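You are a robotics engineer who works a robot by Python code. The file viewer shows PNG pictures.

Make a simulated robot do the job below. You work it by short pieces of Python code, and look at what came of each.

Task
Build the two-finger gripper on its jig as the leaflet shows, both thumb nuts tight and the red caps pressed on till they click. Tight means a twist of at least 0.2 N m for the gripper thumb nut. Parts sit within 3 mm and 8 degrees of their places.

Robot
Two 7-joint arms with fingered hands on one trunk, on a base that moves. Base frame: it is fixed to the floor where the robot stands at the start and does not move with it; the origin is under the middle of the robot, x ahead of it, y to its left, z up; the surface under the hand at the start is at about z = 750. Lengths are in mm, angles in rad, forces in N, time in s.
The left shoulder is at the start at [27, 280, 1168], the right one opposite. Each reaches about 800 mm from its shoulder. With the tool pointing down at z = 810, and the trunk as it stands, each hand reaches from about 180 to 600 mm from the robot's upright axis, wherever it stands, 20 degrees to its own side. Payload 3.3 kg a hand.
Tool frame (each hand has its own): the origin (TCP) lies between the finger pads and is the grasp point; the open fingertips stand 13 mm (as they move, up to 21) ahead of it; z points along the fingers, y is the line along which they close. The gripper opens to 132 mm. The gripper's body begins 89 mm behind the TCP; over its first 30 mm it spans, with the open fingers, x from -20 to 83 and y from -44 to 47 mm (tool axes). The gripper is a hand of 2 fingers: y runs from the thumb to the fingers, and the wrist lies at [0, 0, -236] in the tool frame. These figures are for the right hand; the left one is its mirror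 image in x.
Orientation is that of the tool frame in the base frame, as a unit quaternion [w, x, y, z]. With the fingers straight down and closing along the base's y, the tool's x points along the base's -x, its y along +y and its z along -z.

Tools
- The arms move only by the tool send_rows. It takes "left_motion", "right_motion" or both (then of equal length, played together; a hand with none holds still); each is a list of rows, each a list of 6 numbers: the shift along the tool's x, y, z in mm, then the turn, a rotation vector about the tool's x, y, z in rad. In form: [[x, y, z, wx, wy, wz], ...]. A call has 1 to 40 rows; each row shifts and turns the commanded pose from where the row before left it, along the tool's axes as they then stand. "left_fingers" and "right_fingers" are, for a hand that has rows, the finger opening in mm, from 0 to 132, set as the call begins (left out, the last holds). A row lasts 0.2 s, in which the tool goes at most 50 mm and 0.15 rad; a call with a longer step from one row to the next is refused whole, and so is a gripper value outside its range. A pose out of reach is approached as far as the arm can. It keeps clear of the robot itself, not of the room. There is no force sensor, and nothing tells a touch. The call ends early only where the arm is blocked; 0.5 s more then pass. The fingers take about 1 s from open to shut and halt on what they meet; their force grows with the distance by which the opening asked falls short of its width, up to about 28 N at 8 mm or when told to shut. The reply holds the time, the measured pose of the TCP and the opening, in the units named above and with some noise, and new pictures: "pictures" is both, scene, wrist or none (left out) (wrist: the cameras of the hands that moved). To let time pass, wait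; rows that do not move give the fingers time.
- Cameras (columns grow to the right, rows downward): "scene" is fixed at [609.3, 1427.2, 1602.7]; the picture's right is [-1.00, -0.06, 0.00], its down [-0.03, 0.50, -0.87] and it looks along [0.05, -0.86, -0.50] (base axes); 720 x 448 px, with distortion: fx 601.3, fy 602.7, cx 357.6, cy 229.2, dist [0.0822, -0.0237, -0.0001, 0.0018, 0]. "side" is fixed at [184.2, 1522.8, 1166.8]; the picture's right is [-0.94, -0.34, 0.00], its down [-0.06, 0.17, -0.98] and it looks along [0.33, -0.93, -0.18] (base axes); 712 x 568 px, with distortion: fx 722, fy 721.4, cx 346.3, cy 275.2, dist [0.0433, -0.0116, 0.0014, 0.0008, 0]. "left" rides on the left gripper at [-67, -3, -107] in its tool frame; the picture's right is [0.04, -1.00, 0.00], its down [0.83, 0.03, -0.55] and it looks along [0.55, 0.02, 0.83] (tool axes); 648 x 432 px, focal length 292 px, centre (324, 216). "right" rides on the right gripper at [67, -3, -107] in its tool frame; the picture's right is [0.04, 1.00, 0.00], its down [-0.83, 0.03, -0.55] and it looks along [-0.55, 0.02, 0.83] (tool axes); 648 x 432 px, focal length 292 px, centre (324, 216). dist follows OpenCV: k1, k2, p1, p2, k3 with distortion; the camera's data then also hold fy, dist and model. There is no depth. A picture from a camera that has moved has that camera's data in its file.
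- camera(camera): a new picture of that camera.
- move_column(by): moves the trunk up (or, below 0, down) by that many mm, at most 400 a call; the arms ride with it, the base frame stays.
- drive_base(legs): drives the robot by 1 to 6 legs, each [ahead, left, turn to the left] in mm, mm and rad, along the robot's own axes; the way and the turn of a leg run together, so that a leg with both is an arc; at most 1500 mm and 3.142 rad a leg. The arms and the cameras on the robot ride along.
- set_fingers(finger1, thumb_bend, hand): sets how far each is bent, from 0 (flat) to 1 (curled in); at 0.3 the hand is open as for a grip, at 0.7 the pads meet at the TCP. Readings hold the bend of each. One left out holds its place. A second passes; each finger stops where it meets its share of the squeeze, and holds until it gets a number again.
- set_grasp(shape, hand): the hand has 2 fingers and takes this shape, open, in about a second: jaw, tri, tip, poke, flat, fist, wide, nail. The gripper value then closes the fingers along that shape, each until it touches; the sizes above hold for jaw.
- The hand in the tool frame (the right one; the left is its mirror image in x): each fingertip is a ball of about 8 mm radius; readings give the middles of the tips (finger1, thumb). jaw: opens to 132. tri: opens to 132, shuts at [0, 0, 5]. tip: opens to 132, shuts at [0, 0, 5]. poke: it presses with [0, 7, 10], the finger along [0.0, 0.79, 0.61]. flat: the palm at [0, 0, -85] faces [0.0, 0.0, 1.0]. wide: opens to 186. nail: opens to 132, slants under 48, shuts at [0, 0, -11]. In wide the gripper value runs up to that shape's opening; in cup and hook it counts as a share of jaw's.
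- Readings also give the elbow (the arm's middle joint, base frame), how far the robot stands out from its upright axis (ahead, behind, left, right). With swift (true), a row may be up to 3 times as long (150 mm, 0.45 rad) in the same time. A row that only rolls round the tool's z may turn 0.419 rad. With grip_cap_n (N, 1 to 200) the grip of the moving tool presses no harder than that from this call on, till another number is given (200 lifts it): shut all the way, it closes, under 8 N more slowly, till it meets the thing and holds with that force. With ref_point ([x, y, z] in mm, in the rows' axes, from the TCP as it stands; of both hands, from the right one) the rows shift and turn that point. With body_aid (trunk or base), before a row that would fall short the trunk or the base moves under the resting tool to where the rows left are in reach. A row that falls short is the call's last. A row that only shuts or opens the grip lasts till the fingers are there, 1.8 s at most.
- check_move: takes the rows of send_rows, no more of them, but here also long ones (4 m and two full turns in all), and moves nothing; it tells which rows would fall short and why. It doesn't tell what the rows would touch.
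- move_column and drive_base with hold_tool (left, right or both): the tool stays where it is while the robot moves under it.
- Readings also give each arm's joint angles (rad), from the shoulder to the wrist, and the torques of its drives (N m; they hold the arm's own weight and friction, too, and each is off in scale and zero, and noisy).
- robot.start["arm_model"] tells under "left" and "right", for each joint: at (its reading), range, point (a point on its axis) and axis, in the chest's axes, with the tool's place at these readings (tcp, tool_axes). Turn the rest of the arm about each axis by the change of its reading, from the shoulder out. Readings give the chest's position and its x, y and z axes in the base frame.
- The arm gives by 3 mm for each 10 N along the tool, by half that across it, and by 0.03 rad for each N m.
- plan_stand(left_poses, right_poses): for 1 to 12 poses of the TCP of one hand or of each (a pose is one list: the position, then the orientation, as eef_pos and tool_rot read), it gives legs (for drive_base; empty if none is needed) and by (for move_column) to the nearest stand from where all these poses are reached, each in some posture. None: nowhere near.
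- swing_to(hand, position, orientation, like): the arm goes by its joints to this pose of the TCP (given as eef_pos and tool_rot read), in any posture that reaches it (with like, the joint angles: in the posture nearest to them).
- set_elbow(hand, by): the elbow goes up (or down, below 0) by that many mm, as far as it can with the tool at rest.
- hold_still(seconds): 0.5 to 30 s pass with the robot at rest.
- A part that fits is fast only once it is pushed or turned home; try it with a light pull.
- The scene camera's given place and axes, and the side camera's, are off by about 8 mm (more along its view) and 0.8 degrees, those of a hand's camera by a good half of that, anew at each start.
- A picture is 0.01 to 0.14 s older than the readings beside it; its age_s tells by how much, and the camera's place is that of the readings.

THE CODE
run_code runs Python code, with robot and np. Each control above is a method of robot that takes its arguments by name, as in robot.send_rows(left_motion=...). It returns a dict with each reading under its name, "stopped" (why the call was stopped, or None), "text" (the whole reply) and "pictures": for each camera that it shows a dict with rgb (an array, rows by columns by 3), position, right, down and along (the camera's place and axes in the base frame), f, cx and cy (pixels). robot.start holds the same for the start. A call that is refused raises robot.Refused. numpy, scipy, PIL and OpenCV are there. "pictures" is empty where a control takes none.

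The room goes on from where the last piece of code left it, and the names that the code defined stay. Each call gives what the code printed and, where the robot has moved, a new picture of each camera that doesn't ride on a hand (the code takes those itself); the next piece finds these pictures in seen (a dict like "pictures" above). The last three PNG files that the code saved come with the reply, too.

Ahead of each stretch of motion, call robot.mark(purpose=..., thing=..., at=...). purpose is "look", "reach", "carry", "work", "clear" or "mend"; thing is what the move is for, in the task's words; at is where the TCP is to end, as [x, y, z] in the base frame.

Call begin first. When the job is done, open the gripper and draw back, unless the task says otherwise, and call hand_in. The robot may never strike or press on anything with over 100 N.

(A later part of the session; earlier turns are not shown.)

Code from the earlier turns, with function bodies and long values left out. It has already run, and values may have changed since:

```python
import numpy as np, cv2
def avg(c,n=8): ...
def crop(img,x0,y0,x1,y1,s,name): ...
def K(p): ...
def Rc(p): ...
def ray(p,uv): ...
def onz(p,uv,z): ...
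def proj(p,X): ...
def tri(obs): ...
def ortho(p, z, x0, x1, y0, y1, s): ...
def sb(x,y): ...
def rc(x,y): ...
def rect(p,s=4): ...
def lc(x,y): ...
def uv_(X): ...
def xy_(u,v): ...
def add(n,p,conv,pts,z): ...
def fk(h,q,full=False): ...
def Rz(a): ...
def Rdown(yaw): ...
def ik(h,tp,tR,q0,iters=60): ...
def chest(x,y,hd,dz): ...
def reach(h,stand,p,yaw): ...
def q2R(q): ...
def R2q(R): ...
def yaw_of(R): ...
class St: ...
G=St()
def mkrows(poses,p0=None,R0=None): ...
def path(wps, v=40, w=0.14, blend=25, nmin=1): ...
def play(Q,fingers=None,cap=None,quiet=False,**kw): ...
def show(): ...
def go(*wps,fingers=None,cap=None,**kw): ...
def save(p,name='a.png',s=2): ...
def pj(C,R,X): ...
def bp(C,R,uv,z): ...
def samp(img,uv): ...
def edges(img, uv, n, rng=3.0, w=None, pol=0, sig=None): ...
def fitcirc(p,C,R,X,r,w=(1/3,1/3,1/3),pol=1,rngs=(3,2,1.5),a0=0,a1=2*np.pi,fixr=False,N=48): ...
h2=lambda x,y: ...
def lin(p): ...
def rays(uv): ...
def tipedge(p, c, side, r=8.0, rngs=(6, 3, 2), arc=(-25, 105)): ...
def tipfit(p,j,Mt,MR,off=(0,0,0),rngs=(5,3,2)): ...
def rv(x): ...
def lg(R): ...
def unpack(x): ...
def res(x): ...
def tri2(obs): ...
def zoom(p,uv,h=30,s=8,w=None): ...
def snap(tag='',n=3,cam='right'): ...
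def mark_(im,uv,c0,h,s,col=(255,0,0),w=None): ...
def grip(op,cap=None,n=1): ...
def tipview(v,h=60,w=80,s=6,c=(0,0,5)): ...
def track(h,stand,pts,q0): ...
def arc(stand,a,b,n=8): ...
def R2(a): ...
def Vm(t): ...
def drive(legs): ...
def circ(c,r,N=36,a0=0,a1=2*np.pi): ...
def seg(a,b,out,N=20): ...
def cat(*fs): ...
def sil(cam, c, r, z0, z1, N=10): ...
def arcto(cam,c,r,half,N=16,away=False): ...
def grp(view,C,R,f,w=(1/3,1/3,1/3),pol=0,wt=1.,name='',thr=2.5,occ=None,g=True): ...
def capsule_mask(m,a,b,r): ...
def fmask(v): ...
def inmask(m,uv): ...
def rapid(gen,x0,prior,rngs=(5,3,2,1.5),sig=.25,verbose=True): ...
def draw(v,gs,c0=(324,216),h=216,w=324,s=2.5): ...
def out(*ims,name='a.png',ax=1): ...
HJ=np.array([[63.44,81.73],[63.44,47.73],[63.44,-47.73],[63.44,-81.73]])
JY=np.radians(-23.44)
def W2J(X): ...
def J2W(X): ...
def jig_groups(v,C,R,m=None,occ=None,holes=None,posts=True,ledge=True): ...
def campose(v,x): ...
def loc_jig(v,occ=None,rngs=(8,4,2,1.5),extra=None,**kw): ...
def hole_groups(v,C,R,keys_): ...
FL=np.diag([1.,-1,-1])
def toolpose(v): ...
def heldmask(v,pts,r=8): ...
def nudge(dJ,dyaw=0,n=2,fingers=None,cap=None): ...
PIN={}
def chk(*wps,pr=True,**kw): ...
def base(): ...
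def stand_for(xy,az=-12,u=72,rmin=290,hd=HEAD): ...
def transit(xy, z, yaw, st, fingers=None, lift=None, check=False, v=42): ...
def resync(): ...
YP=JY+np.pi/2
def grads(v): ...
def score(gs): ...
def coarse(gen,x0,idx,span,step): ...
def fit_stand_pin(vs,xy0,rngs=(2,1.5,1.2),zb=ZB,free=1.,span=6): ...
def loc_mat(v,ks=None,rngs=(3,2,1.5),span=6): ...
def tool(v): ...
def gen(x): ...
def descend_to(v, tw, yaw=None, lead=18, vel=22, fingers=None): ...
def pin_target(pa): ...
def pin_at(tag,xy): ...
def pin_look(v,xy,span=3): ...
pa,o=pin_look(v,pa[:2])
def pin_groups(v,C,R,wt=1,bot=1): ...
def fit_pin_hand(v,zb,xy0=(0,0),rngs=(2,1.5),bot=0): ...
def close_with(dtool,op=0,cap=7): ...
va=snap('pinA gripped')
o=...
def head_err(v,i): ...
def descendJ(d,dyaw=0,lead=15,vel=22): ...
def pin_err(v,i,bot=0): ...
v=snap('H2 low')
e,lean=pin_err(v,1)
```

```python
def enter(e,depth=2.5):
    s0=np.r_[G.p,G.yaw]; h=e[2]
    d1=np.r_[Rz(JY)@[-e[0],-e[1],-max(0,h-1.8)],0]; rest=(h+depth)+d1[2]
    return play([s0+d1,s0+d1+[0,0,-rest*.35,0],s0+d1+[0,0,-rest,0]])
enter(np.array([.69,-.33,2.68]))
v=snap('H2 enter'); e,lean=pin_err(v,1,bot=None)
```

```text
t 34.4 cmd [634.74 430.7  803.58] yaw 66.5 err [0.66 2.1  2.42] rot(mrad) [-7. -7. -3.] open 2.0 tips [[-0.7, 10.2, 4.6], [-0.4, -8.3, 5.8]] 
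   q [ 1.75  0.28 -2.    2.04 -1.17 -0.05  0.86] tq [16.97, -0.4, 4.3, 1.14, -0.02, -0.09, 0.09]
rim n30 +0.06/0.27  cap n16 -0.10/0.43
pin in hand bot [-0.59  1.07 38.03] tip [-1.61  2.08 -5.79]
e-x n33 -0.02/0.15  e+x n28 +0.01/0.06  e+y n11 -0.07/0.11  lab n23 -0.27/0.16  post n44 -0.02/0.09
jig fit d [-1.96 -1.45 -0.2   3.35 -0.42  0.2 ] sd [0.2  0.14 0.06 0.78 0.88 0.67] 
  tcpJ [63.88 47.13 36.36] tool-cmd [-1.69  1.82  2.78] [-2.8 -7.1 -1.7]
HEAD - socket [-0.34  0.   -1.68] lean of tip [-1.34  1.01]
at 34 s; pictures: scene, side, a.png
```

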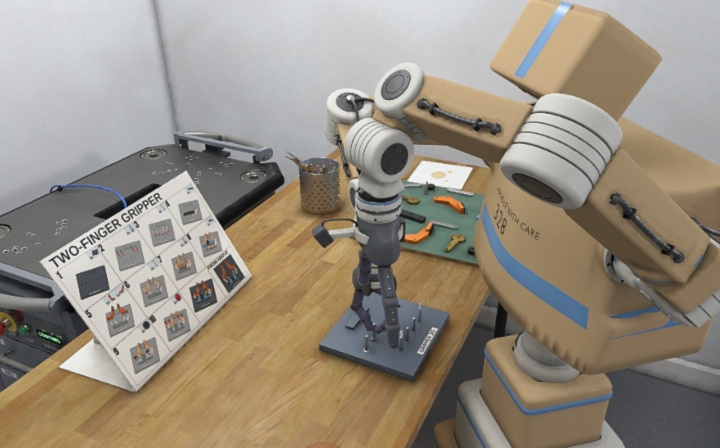

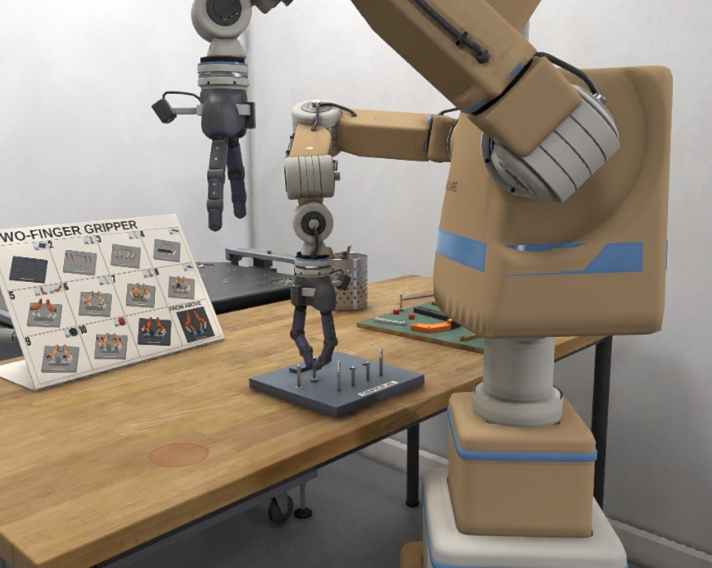

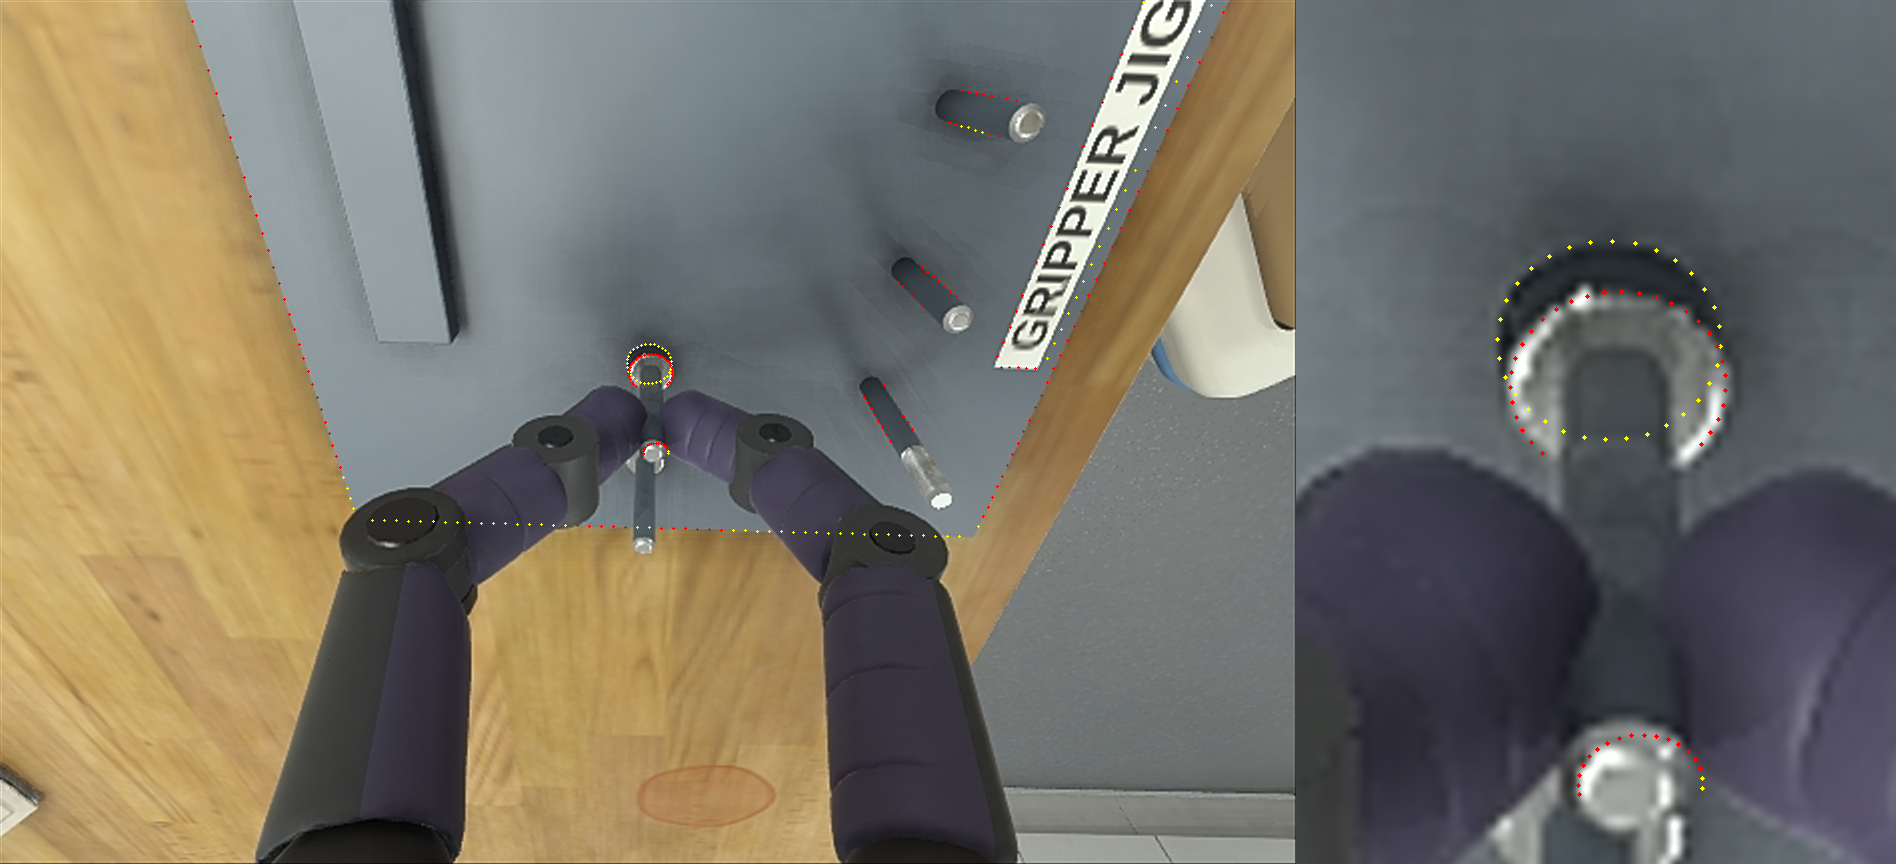

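```python
nudge([0.7,-0.7,-5.1],n=2)
robot.mark(purpose='clear',thing='pin',at=(G.p+[0,0,50]).tolist())
grip(16); vr=snap('H2 released'); G.holes=[2,3]
gs=loc_jig(vr)
def pinJ(v,i,zb=-6.9):
    def gen(x): return pin_groups(v,v['CJ']-np.r_[HJ[i]+x[:2],zb+x[2]],v['RJ'],bot=None)
    x,sd,gs=rapid(gen,[0,0,0],lambda x:x/[1,1,3],(3,2,1.5)); print('pin',i,'offset',x,sd); return gs
g2=pinJ(vr,1); out(draw(vr,g2,pj(G.Mt,G.MR,[0,0,18]),50,50,8),name='b.png')
```

```text
t 35.0 cmd [635.11 429.78 798.48] yaw 66.5 err [0.59 3.72 2.32] rot(mrad) [-1. -6. -1.] open 2.0 tips [[-0.7, 10.2, 4.6], [-0.4, -8.3, 5.8]] 
   q [ 1.74  0.29 -2.    2.03 -1.16 -0.07  0.85] tq [15.86, -0.36, 3.98, 0.35, 0.04, -0.1, -0.02]
t 36.1 cmd [635.11 429.78 798.48] yaw 66.5 err [0.39 3.62 2.32] rot(mrad) [-2. -4. -1.] open 17.1 tips [[-0.6, 16.3, 4.8], [-0.1, -17.3, 4.2]] 
   q [ 1.74  0.29 -2.    2.03 -1.16 -0.07  0.85] tq [15.91, -0.73, 4.28, 0.98, 0.0, -0.01, 0.04]
e-x n31 -0.05/0.15  e+x n26 -0.01/0.04  e+y n17 -0.04/0.25  lab n24 -0.27/0.16  post n38 -0.06/0.14
jig fit d [-1.4  -2.92  0.08  2.13 -3.38 -0.32] sd [0.2  0.15 0.06 0.78 0.91 0.7 ] 
  tcpJ [64.84 45.84 31.18] tool-cmd [-1.69  1.17  2.7 ] [-2.3 -8.1 -1.9]
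rim n30 -0.07/0.20  cap n14 -0.25/0.25
pin 1 offset [ 0.15 -0.14  0.73] [0.05 0.3  0.51]
at 36 s; pictures: scene, side, b.png
```

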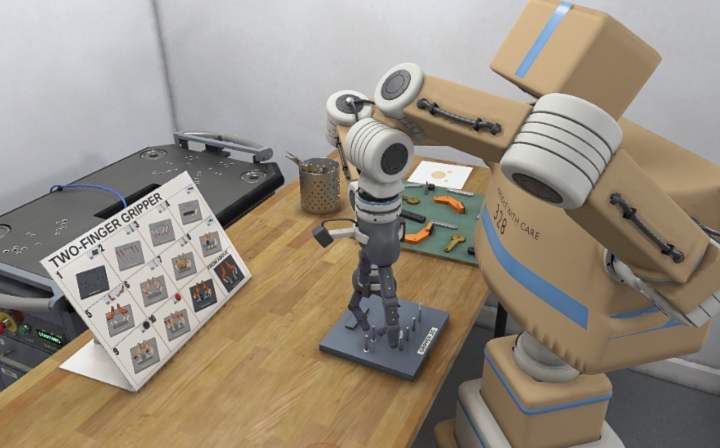

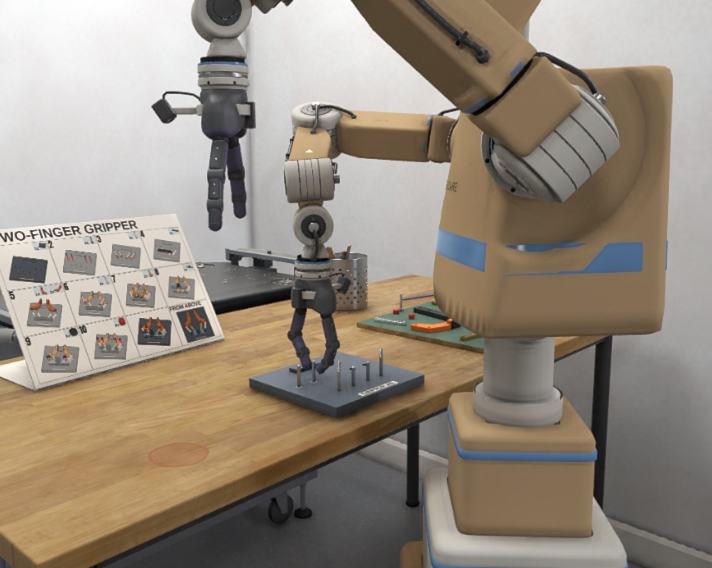

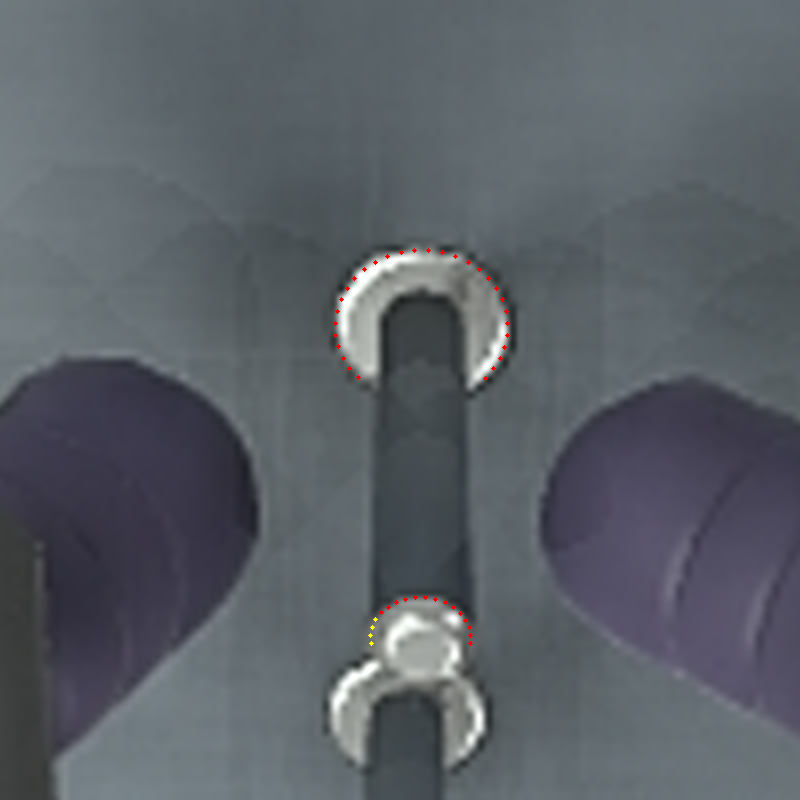

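```python
G.p=G.p+[-1.0,1.2,2.0]
st,r_,az=stand_for(PIN['B'],az=-18); print(st,r_,az,uv_(st[:2]))
robot.mark(purpose='reach',thing='pin',at=[*PIN['B'],800.5])
r=transit(PIN['B'],850,YP,st,fingers=22)
v=snap('pinB hover'); pa,o=pin_look(v,PIN['B'],span=5)
```

```text
[126.93 112.69   0.3 ] 406.0265531417429 -18.000000000000004 [ 72.   153.71]
base [128.7  119.4    0.31] None
t 42.0 cmd [ 645.07 -142.26  850.  ] yaw 66.7 err [-2.17  2.86  1.3 ] rot(mrad) [-5. -3.  1.] open 22.6 tips [[0.8, 19.0, 4.7], [-0.7, -19.8, 5.0]] 
   q [ 1.95  0.83 -2.19  1.6  -1.21  0.21 -0.12] tq [17.06, -2.37, 4.24, -0.58, 0.11, -0.13, 0.01]
B1 n24 -0.07/0.12  B2 n24 -0.12/0.13  B3 n24 -0.03/0.18  B4 n24 -0.07/0.15  G1b n24 -0.13/0.36  L1b n24 -0.01/0.33  L3b n24 -0.13/0.22
mat fit d [-0.44  1.54 -1.41  0.93 -5.09 -1.6 ] sd [0.13 0.1  0.14 0.58 0.56 0.3 ] 
  tool-cmd [-1.62  4.18  0.22] [-3.4 -8.1 -0.6]
rim n28 -0.28/0.31  cap n16 +0.01/0.14  bot n16 +0.16/0.17
pin [ 645.14 -150.25  763.11] in tool [10.51 -5.62 87.16]
at 42 s; pictures: scene, side, a.png
```

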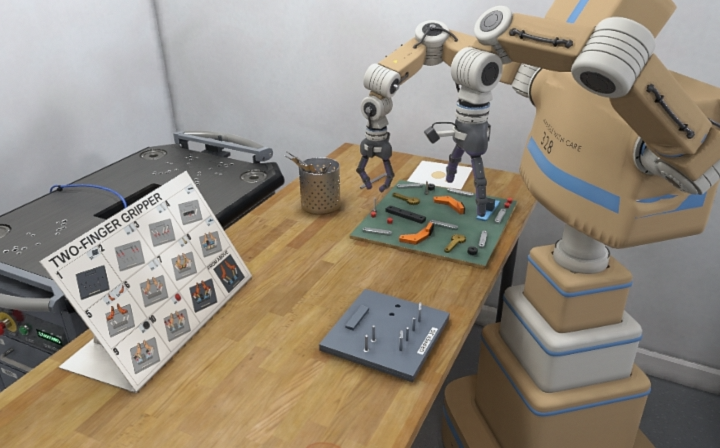

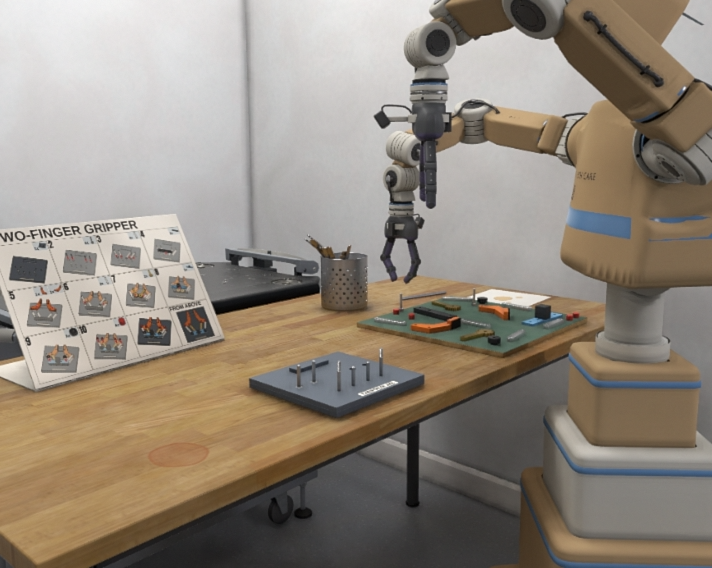

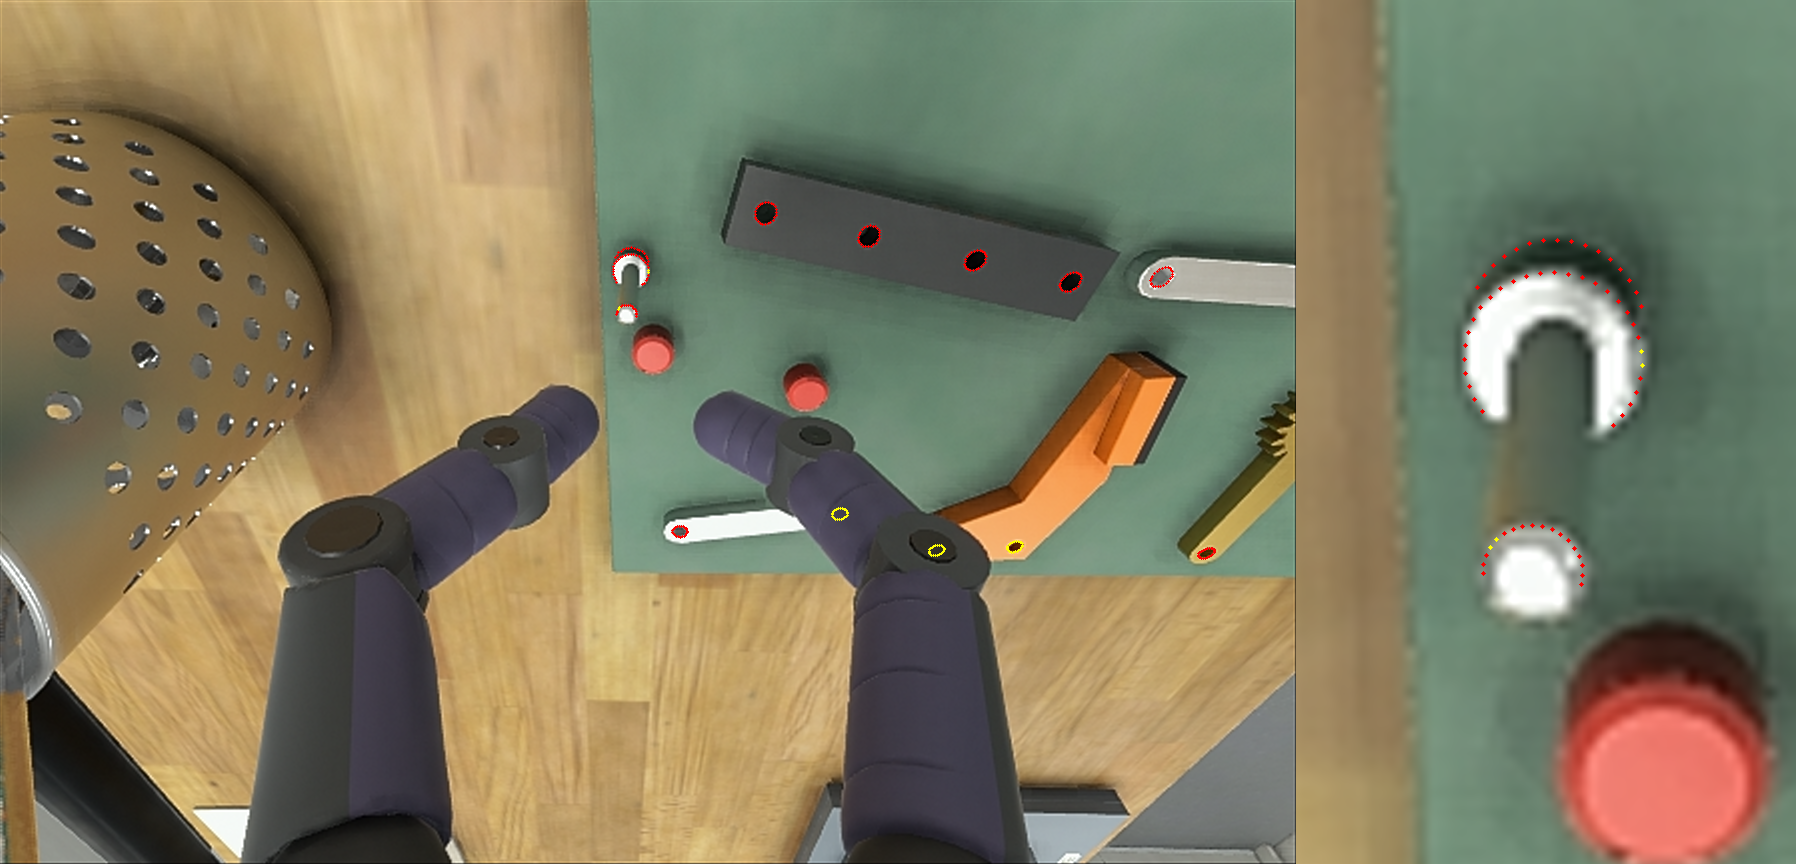

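```python
cupe=bp(v['C'],v['Rw'],h2(331,330),750); print(cupe,np.linalg.norm(cupe[:2]-pa[:2]))
if np.linalg.norm(cupe[:2]-pa[:2])>85:
    descend_to(v,pin_target(pa)); v=snap('pinB at'); pa,o=pin_look(v,pa[:2])
```

```text
[ 766.07 -165.16  750.  ] 121.83717607879943
t 43.8 cmd [ 647.22 -154.63  800.28] yaw 66.7 err [-2.12  0.73  0.02] rot(mrad) [-2. -4.  1.] open 22.6 tips [[0.8, 19.0, 4.7], [-0.7, -19.8, 5.0]] 
   q [ 1.78  0.86 -2.13  1.52 -1.14  0.12 -0.21] tq [17.12, -1.57, 4.12, -0.42, 0.01, 0.02, -0.07]
B1 n24 -0.07/0.15  B2 n24 -0.11/0.10  B3 n24 -0.06/0.08  B4 n24 -0.06/0.06  F1a n24 -0.14/0.33  L1b n24 -0.03/0.30
mat fit d [-0.46  0.77 -0.23 -0.27 -5.86 -1.6 ] sd [0.09 0.06 0.13 0.52 0.49 0.34] 
  tool-cmd [-1.82  1.27  0.28] [ -2.9 -10.1  -1. ]
rim n24 -0.13/0.23  cap n13 -0.45/0.20  bot n16 +0.01/0.14
pin [ 645.03 -150.45  763.12] in tool [-2.47  1.88 37.43]
at 44 s; pictures: scene, side, a.png
```

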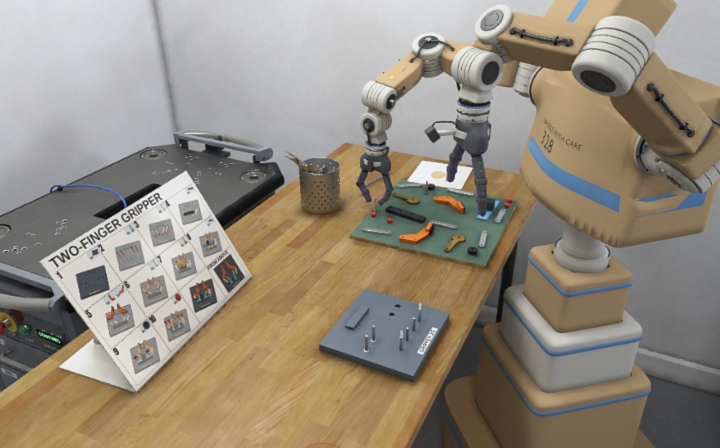

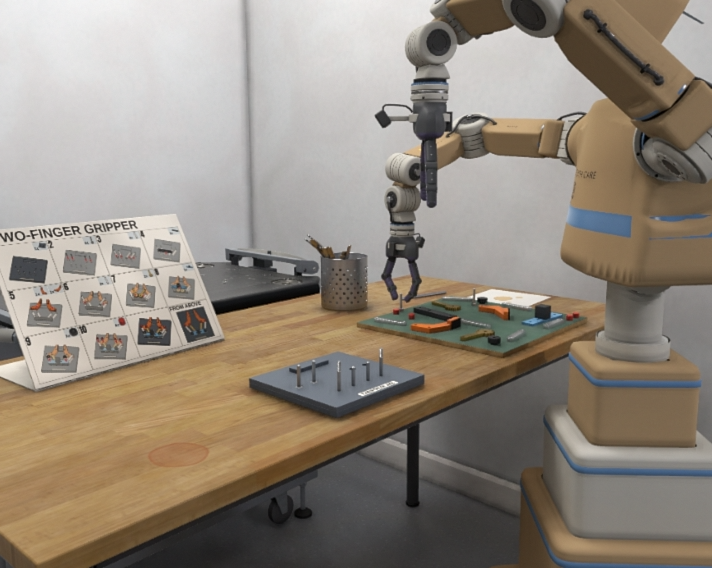

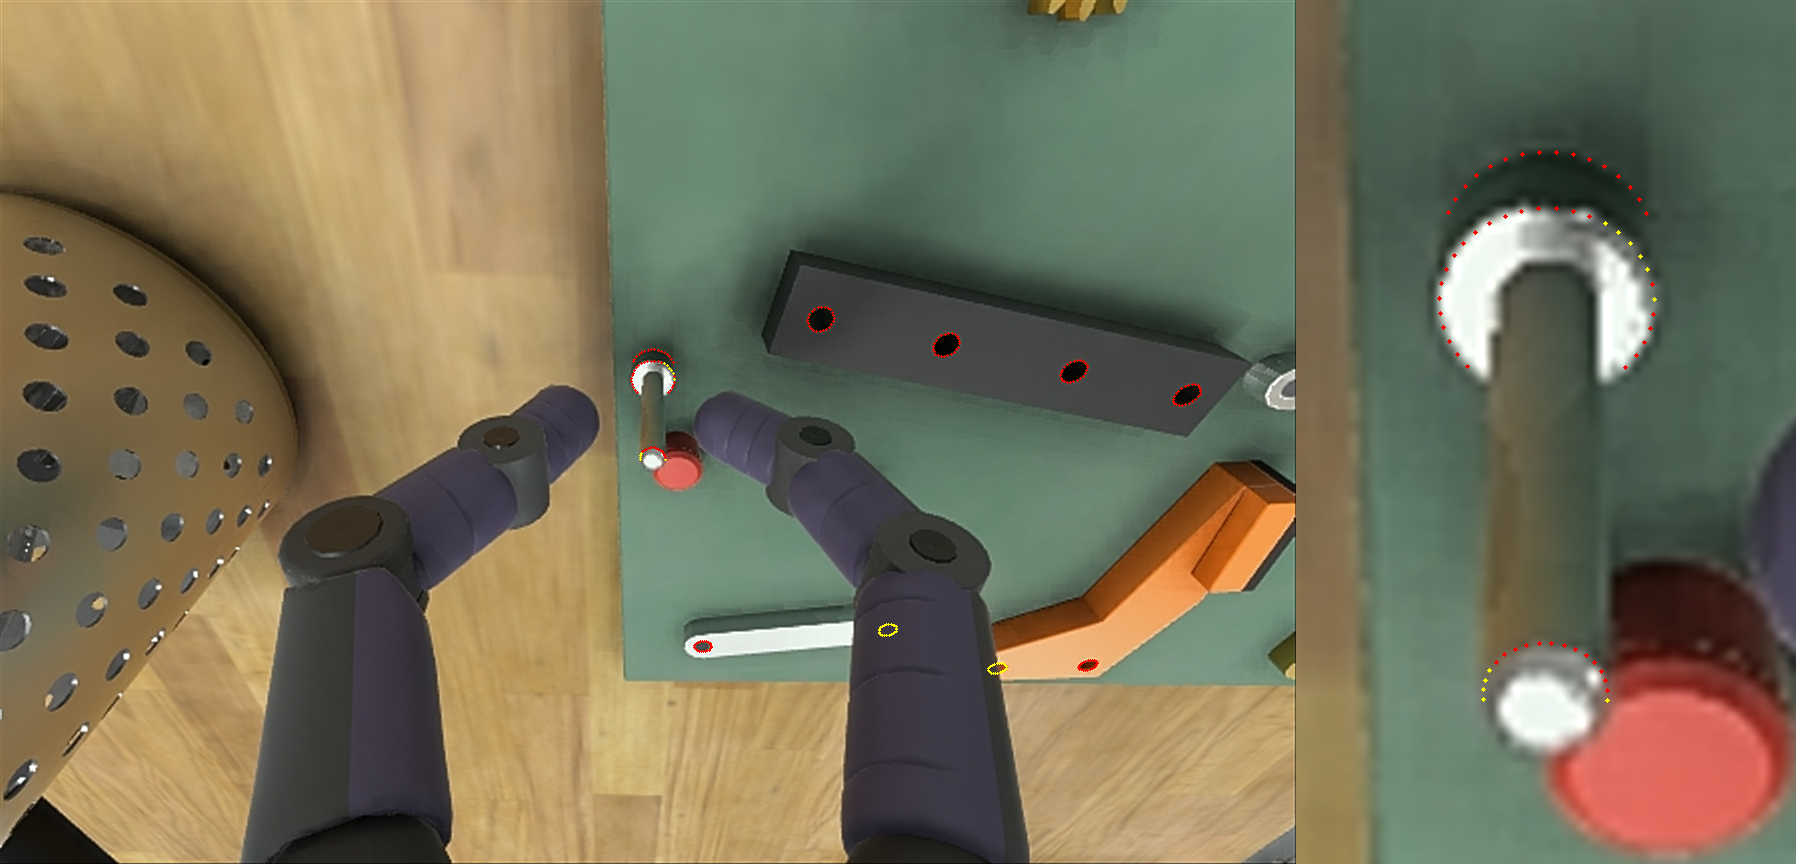

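```python
def resync(v,jig=False):
    if jig: tp,tR=J2W(v['tJ']),Rz(JY)@v['tRJ']
    else: tp,tR=tool(v)
    y=yaw_of(tR); G.yaw=y+2*np.pi*np.round((G.yaw-y)/2/np.pi); G.p=tp.copy(); G.R=tR.copy()
play([np.r_[G.p+G.R@[o[0],o[1]-.5,0],G.yaw]]); v=snap('pinB at2'); pa,o=pin_look(v,pa[:2])
if abs(o[0])<.9 and abs(o[1]-.5)<1.2:
    G.zb=o[2]; grip(0,7); va=snap('pinB gripped'); o,Ro=fit_pin_hand(va,G.zb,bot=1); G.pxy=o[:2]
```

```text
t 44.3 cmd [ 646.94 -151.82  800.28] yaw 66.7 err [-1.54  0.42 -0.18] rot(mrad) [-2. -4.  1.] open 22.6 tips [[0.8, 19.0, 4.7], [-0.7, -19.8, 5.0]] 
   q [ 1.77  0.86 -2.13  1.52 -1.14  0.12 -0.2 ] tq [16.21, -2.04, 4.45, -0.07, -0.03, -0.12, 0.05]
B1 n24 -0.10/0.11  B2 n24 -0.07/0.12  B3 n24 -0.10/0.13  B4 n24 -0.04/0.10  F1a n24 -0.08/0.27  L1b n24 -0.12/0.37
mat fit d [-0.84  1.62  0.43 -1.66 -5.51 -1.52] sd [0.1  0.06 0.12 0.51 0.5  0.35] 
  tool-cmd [-2.26  1.86  0.45] [-3.6 -9.5 -0.6]
rim n27 -0.15/0.14  cap n15 -0.22/0.09  bot n16 +0.18/0.17
pin [ 645.   -150.38  763.11] in tool [ 0.28 -0.07 37.62]
t 45.7 cmd [ 646.94 -151.82  800.28] yaw 66.7 err [-1.44  0.32 -0.28] rot(mrad) [-2. -4.  1.] open 4.7 tips [[-0.1, 9.7, 5.3], [-0.1, -7.9, 4.2]] 
   q [ 1.77  0.86 -2.13  1.52 -1.14  0.12 -0.2 ] tq [16.29, -1.84, 4.4, -0.12, 0.06, -0.08, 0.09]
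rim n25 +0.11/0.23  cap n15 -0.00/0.18  bot n15 +0.03/0.08
pin in hand bot [-0.14  0.67 37.61] tip [-0.63  1.88 -6.22]
at 46 s; pictures: scene, side, a.png
```

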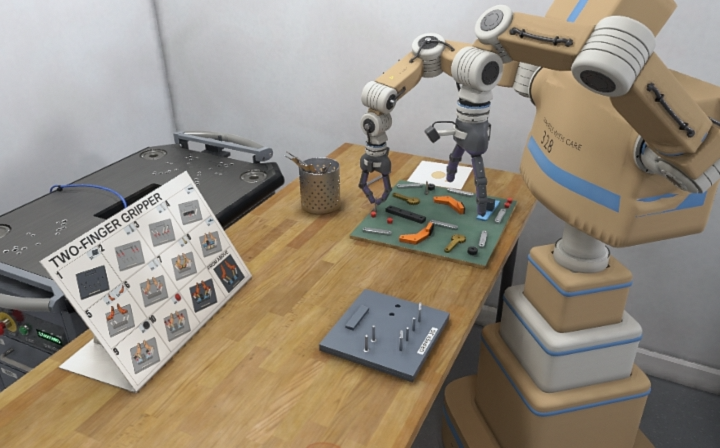

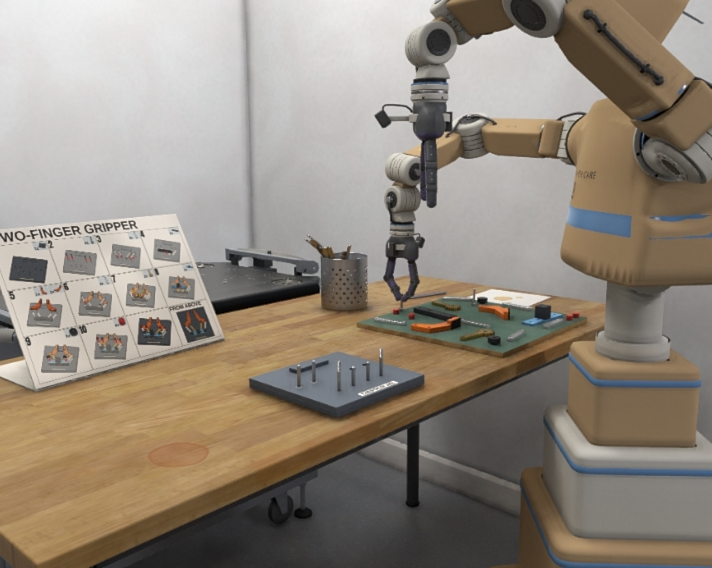

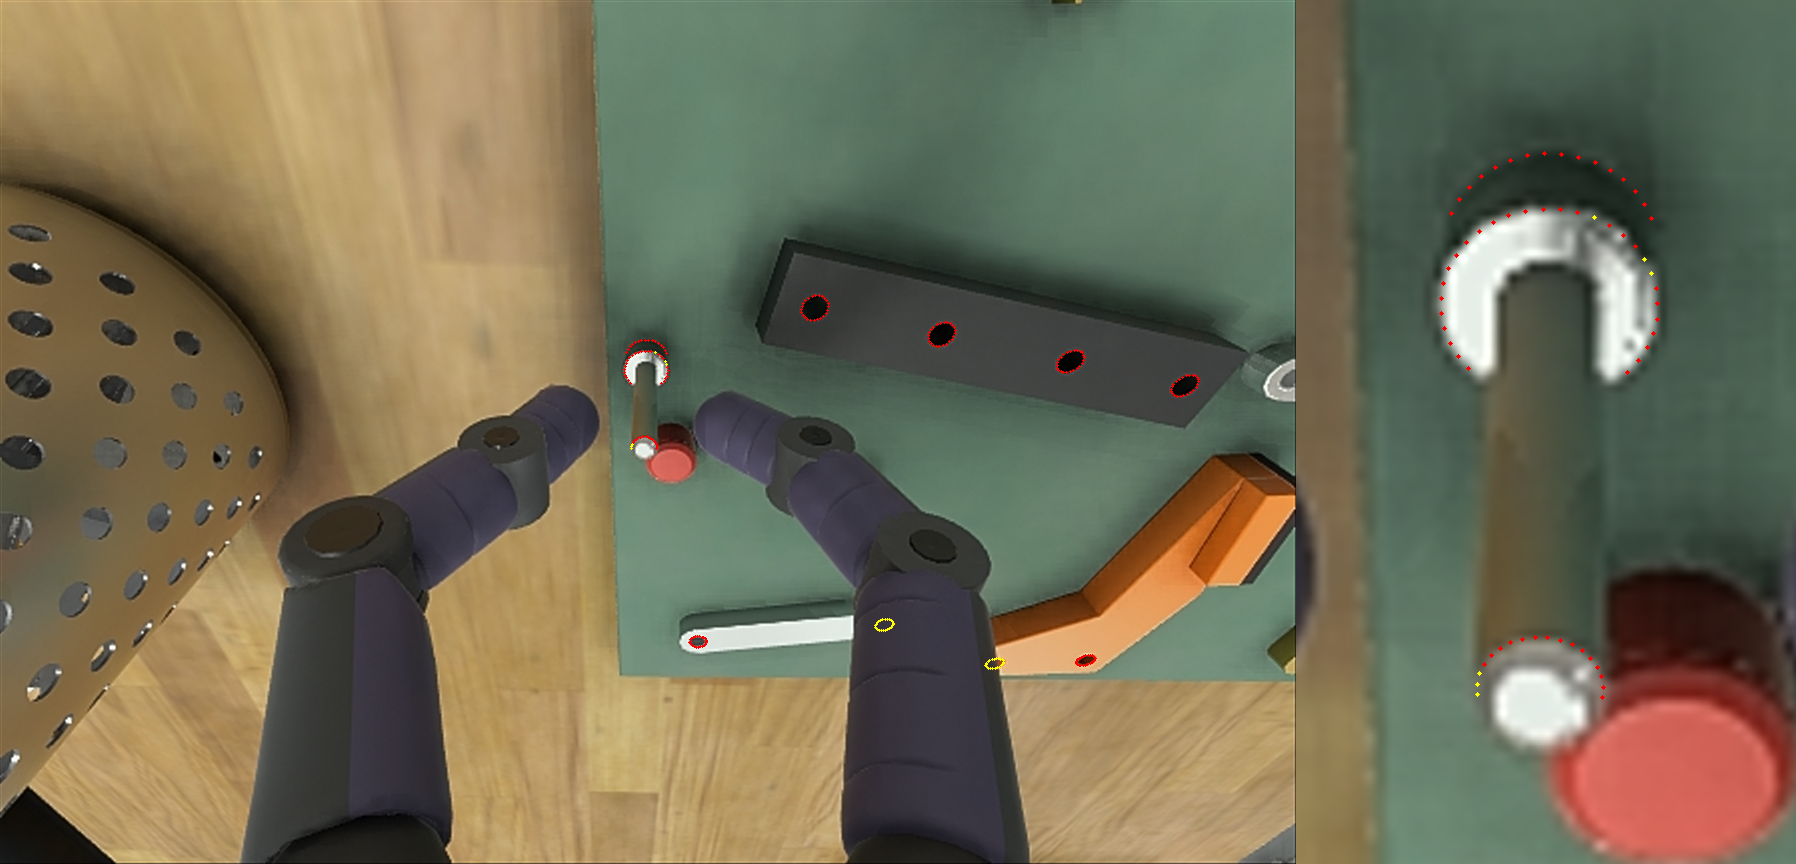

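```python
def carry_pin(i):
    tgt=J2W(np.r_[HJ[i],0]); st,r_,az=stand_for(tgt,az=18,rmin=320); print(st,r_,az)
    robot.mark(purpose='carry',thing='pin',at=(tgt+[0,0,31]).tolist())
    r=transit(tgt,868,YP,st)
    v=snap('H%d high'%(i+1))
    o,Ro=fit_pin_hand(v,G.zb,G.pxy); gs=loc_jig(v,occ=heldmask(v,[(o,o+Ro[:,2]*44)],7.5)); G.pxy=o[:2]
    out(draw(v,gs+v['pgs'],s=2.),draw(v,gs+v['pgs'],pj(G.Mt,G.MR,[0,0,25]),43.2,30,10),name='b.png')
    e=head_err(v,i); print(e)
    if np.abs(v['CJ']-v['C0']).max()<5 and G.last['right_opening']<7:
        resync(v,True); descendJ(-e+[0,0,3.0]); v=snap('H%d low'%(i+1)); e,lean=pin_err(v,i,bot=None)
        return v,e,lean
v,e,lean=carry_pin(2)
```

```text
[246.8  391.04   0.3 ] 320 24.39754083604132
base [248.6  390.     0.31] None
t 50.9 cmd [596.81 345.32 868.  ] yaw 66.7 err [ 0.79  0.68 -1.1 ] rot(mrad) [-2. -8. -2.] open 3.9 tips [[0.5, 9.7, 4.0], [-0.1, -7.9, 4.2]] 
   q [ 1.89  0.29 -1.89  2.07 -1.25  0.12  0.91] tq [15.48, -1.19, 4.18, -0.61, 0.06, 0.03, 0.08]
rim n25 +0.14/0.23  cap n15 +0.03/0.72  bot n16 -0.21/0.07
pin in hand bot [-0.32  0.87 37.62] tip [-0.94  2.63 -6.19]
e-x n33 -0.01/0.10  e+x n34 +0.05/0.08  e+y n32 -0.00/0.29  e-y n50 +0.02/0.17  H2 n32 -0.06/0.05  H3 n32 -0.05/0.14  lab n22 -0.11/0.16  post n32 -0.04/0.09
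jig fit d [-1.76 -2.41 -0.61  2.53 -2.44 -1.87] sd [0.17 0.13 0.1  0.64 0.73 0.36] 
  tcpJ [ 64.67 -48.65  96.9 ] tool-cmd [-1.13 -0.99 -1.1 ] [-0.8 -9.8 -2.7]
[ 0.71 -0.48 59.27]
t 52.8 cmd [595.22 345.06 810.63] yaw 66.5 err [ 2.48  3.64 -0.23] rot(mrad) [-4.  7. -0.] open 3.9 tips [[0.5, 9.7, 4.0], [-0.1, -7.9, 4.2]] 
   q [ 1.74  0.26 -1.96  1.98 -1.2  -0.01  0.84] tq [17.34, -0.99, 4.33, 0.3, -0.03, 0.04, 0.04]
rim n30 +0.02/0.18  cap n17 -0.28/0.35
pin in hand bot [-0.09  0.86 37.62] tip [-1.16  2.48 -6.18]
e-x n27 -0.02/0.07  e+x n25 +0.06/0.08  e+y n31 -0.02/0.30  e-y n50 -0.01/0.20  H2 n14 -0.00/0.08  H3 n32 -0.06/0.09  lab n13 -0.36/0.21  post n23 -0.05/0.07
jig fit d [-0.99 -2.13 -0.12  3.1  -3.04 -0.17] sd [0.1  0.07 0.06 0.44 0.5  0.31] 
  tcpJ [ 63.92 -45.52  40.82] tool-cmd [1.02 2.45 0.19] [-2.6  1.7 -0. ]
HEAD - socket [-0.4   2.19  3.2 ] lean of tip [-1.6   1.22]
at 53 s; pictures: scene, side, b.png, a.png
```

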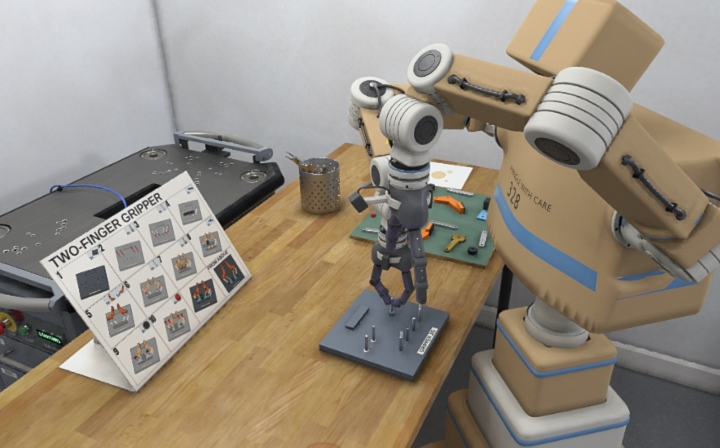

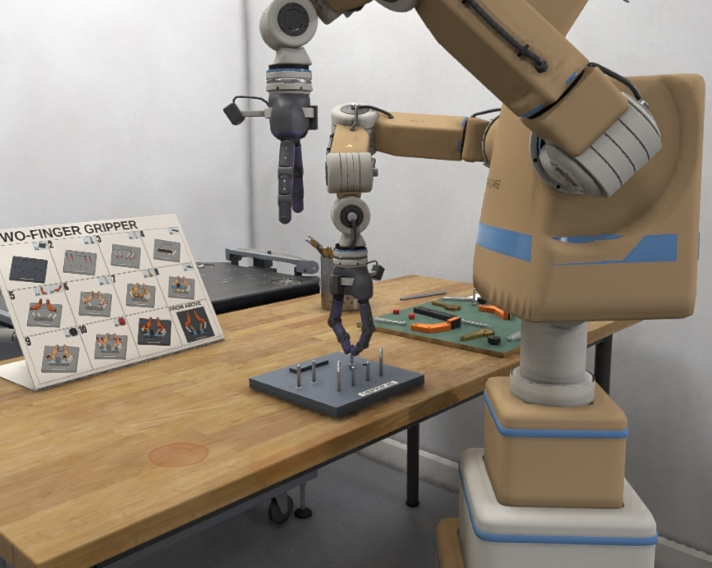

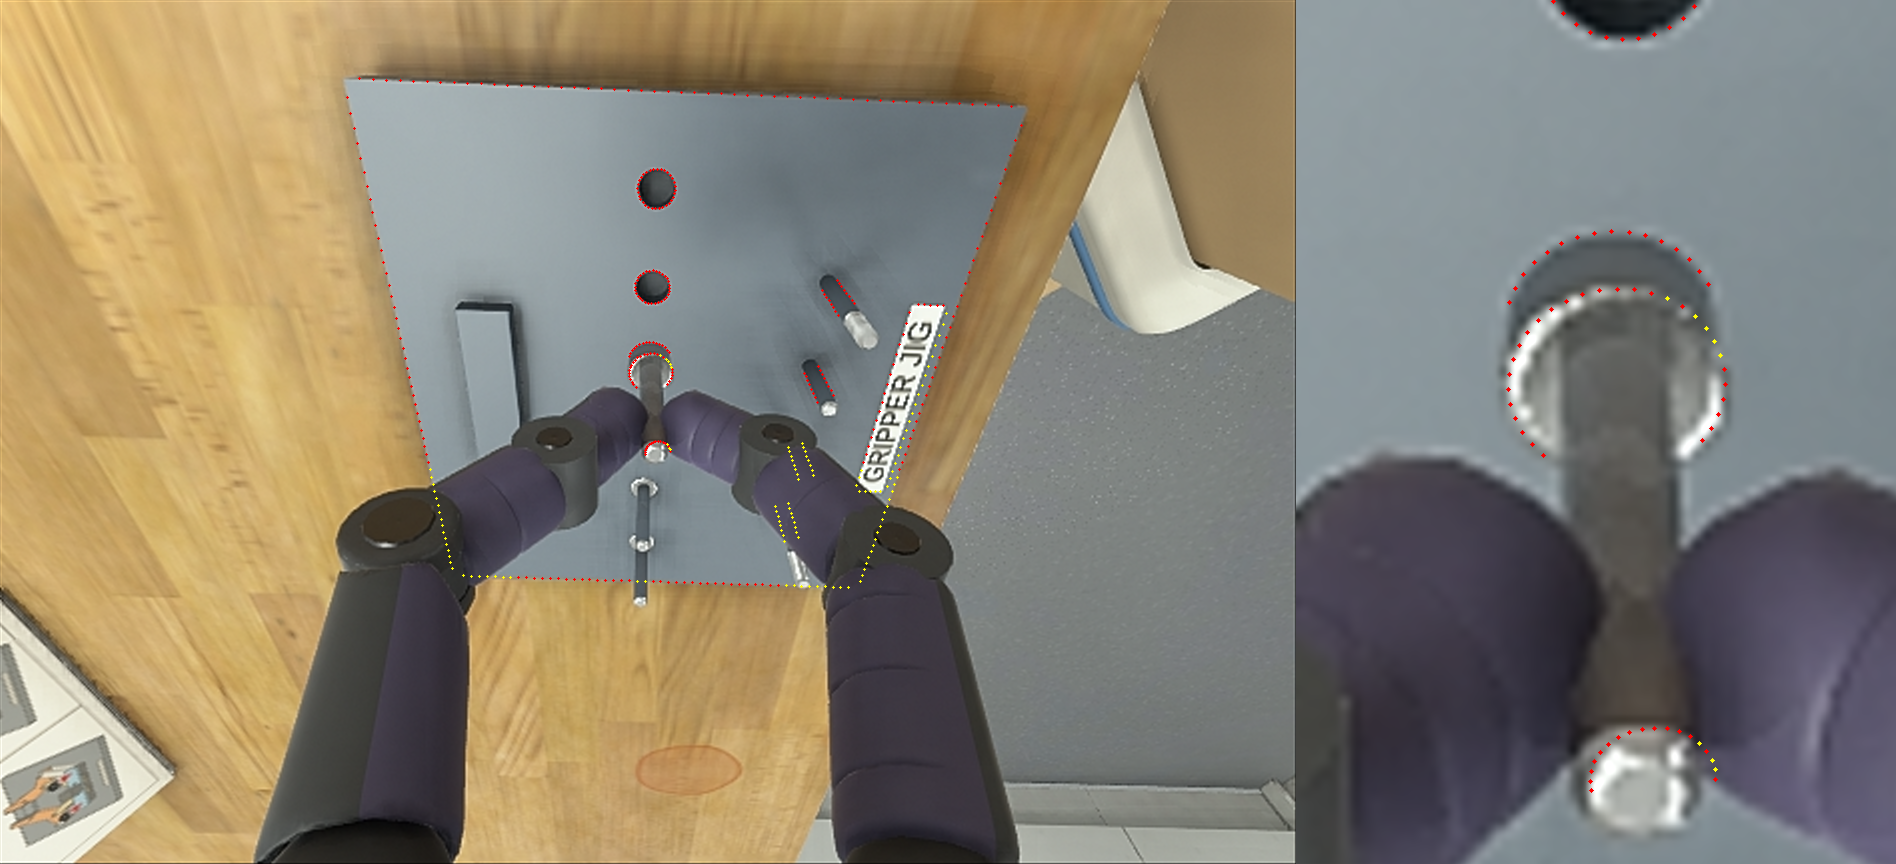

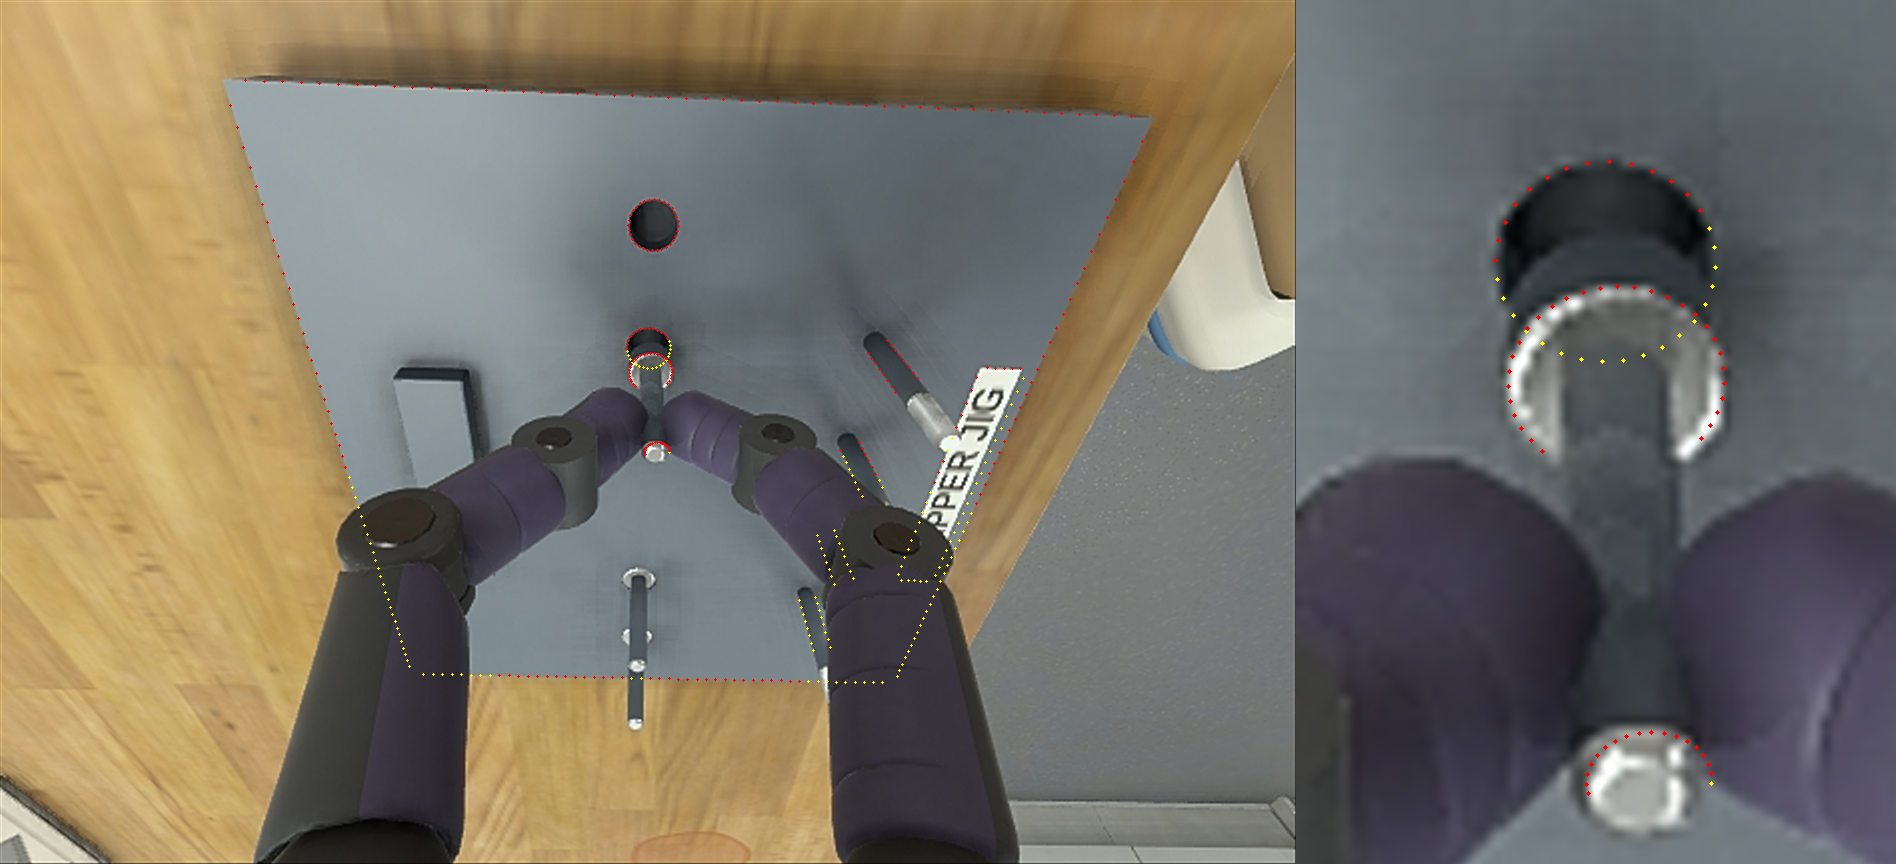

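```python
nudge([-e[0],-e[1],-(e[2]-2.0)],n=1); v=snap('H3 low2'); e,lean=pin_err(v,2,bot=None)
if np.hypot(e[0],e[1])<.9:
    enter(e); v=snap('H3 enter'); e,lean=pin_err(v,2,bot=None)
```

```text
t 53.3 cmd [594.72 342.89 809.43] yaw 66.5 err [2.88 4.91 0.07] rot(mrad) [-4.  7. -0.] open 3.9 tips [[0.5, 9.7, 4.0], [-0.1, -7.9, 4.2]] 
   q [ 1.74  0.26 -1.96  1.98 -1.19 -0.02  0.83] tq [16.18, -0.7, 4.08, 0.66, 0.12, -0.09, -0.05]
rim n30 +0.01/0.16  cap n17 -0.33/0.27
pin in hand bot [-0.05  0.86 37.62] tip [-1.18  2.46 -6.18]
e-x n27 -0.02/0.08  e+x n25 +0.08/0.13  e+y n30 -0.04/0.52  e-y n50 -0.02/0.22  H2 n2 -0.15/0.02  H3 n32 -0.05/0.14  lab n13 -0.21/0.27  post n21 -0.05/0.08
jig fit d [-0.72 -2.6  -0.48  3.03 -3.12 -0.38] sd [0.1  0.07 0.06 0.46 0.52 0.31] 
  tcpJ [ 64.82 -47.06  39.43] tool-cmd [1.73 2.84 0.  ] [-2.9  1.6  0.2]
HEAD - socket [0.51 0.6  1.81] lean of tip [-1.59  1.28]
t 54.2 cmd [594.02 342.55 805.12] yaw 66.5 err [ 2.08  4.55 -1.22] rot(mrad) [-4.  7. -0.] open 3.9 tips [[0.5, 9.7, 4.0], [-0.1, -7.9, 4.2]] 
   q [ 1.73  0.26 -1.97  1.98 -1.19 -0.03  0.83] tq [16.41, -1.29, 3.92, 0.83, 0.12, -0.14, 0.0]
rim n30 +0.02/0.22  cap n17 -0.30/0.37
pin in hand bot [-0.11  0.86 37.62] tip [-1.14  2.47 -6.19]
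e-x n27 -0.01/0.12  e+x n24 +0.07/0.16  e+y n32 -0.08/0.56  e-y n50 -0.03/0.21  H3 n32 -0.00/0.10  lab n12 -0.26/0.21  post n19 -0.04/0.10
jig fit d [ 0.05 -2.81  0.63  4.25 -3.47 -0.31] sd [0.1  0.06 0.06 0.44 0.5  0.31] 
  tcpJ [ 64.56 -48.39  34.95] tool-cmd [ 1.66  2.07 -0.17] [-2.2  1.3  0.1]
HEAD - socket [ 0.24 -0.64 -2.67] lean of tip [-1.6   1.14]
at 54 s; pictures: scene, side, a.png
```

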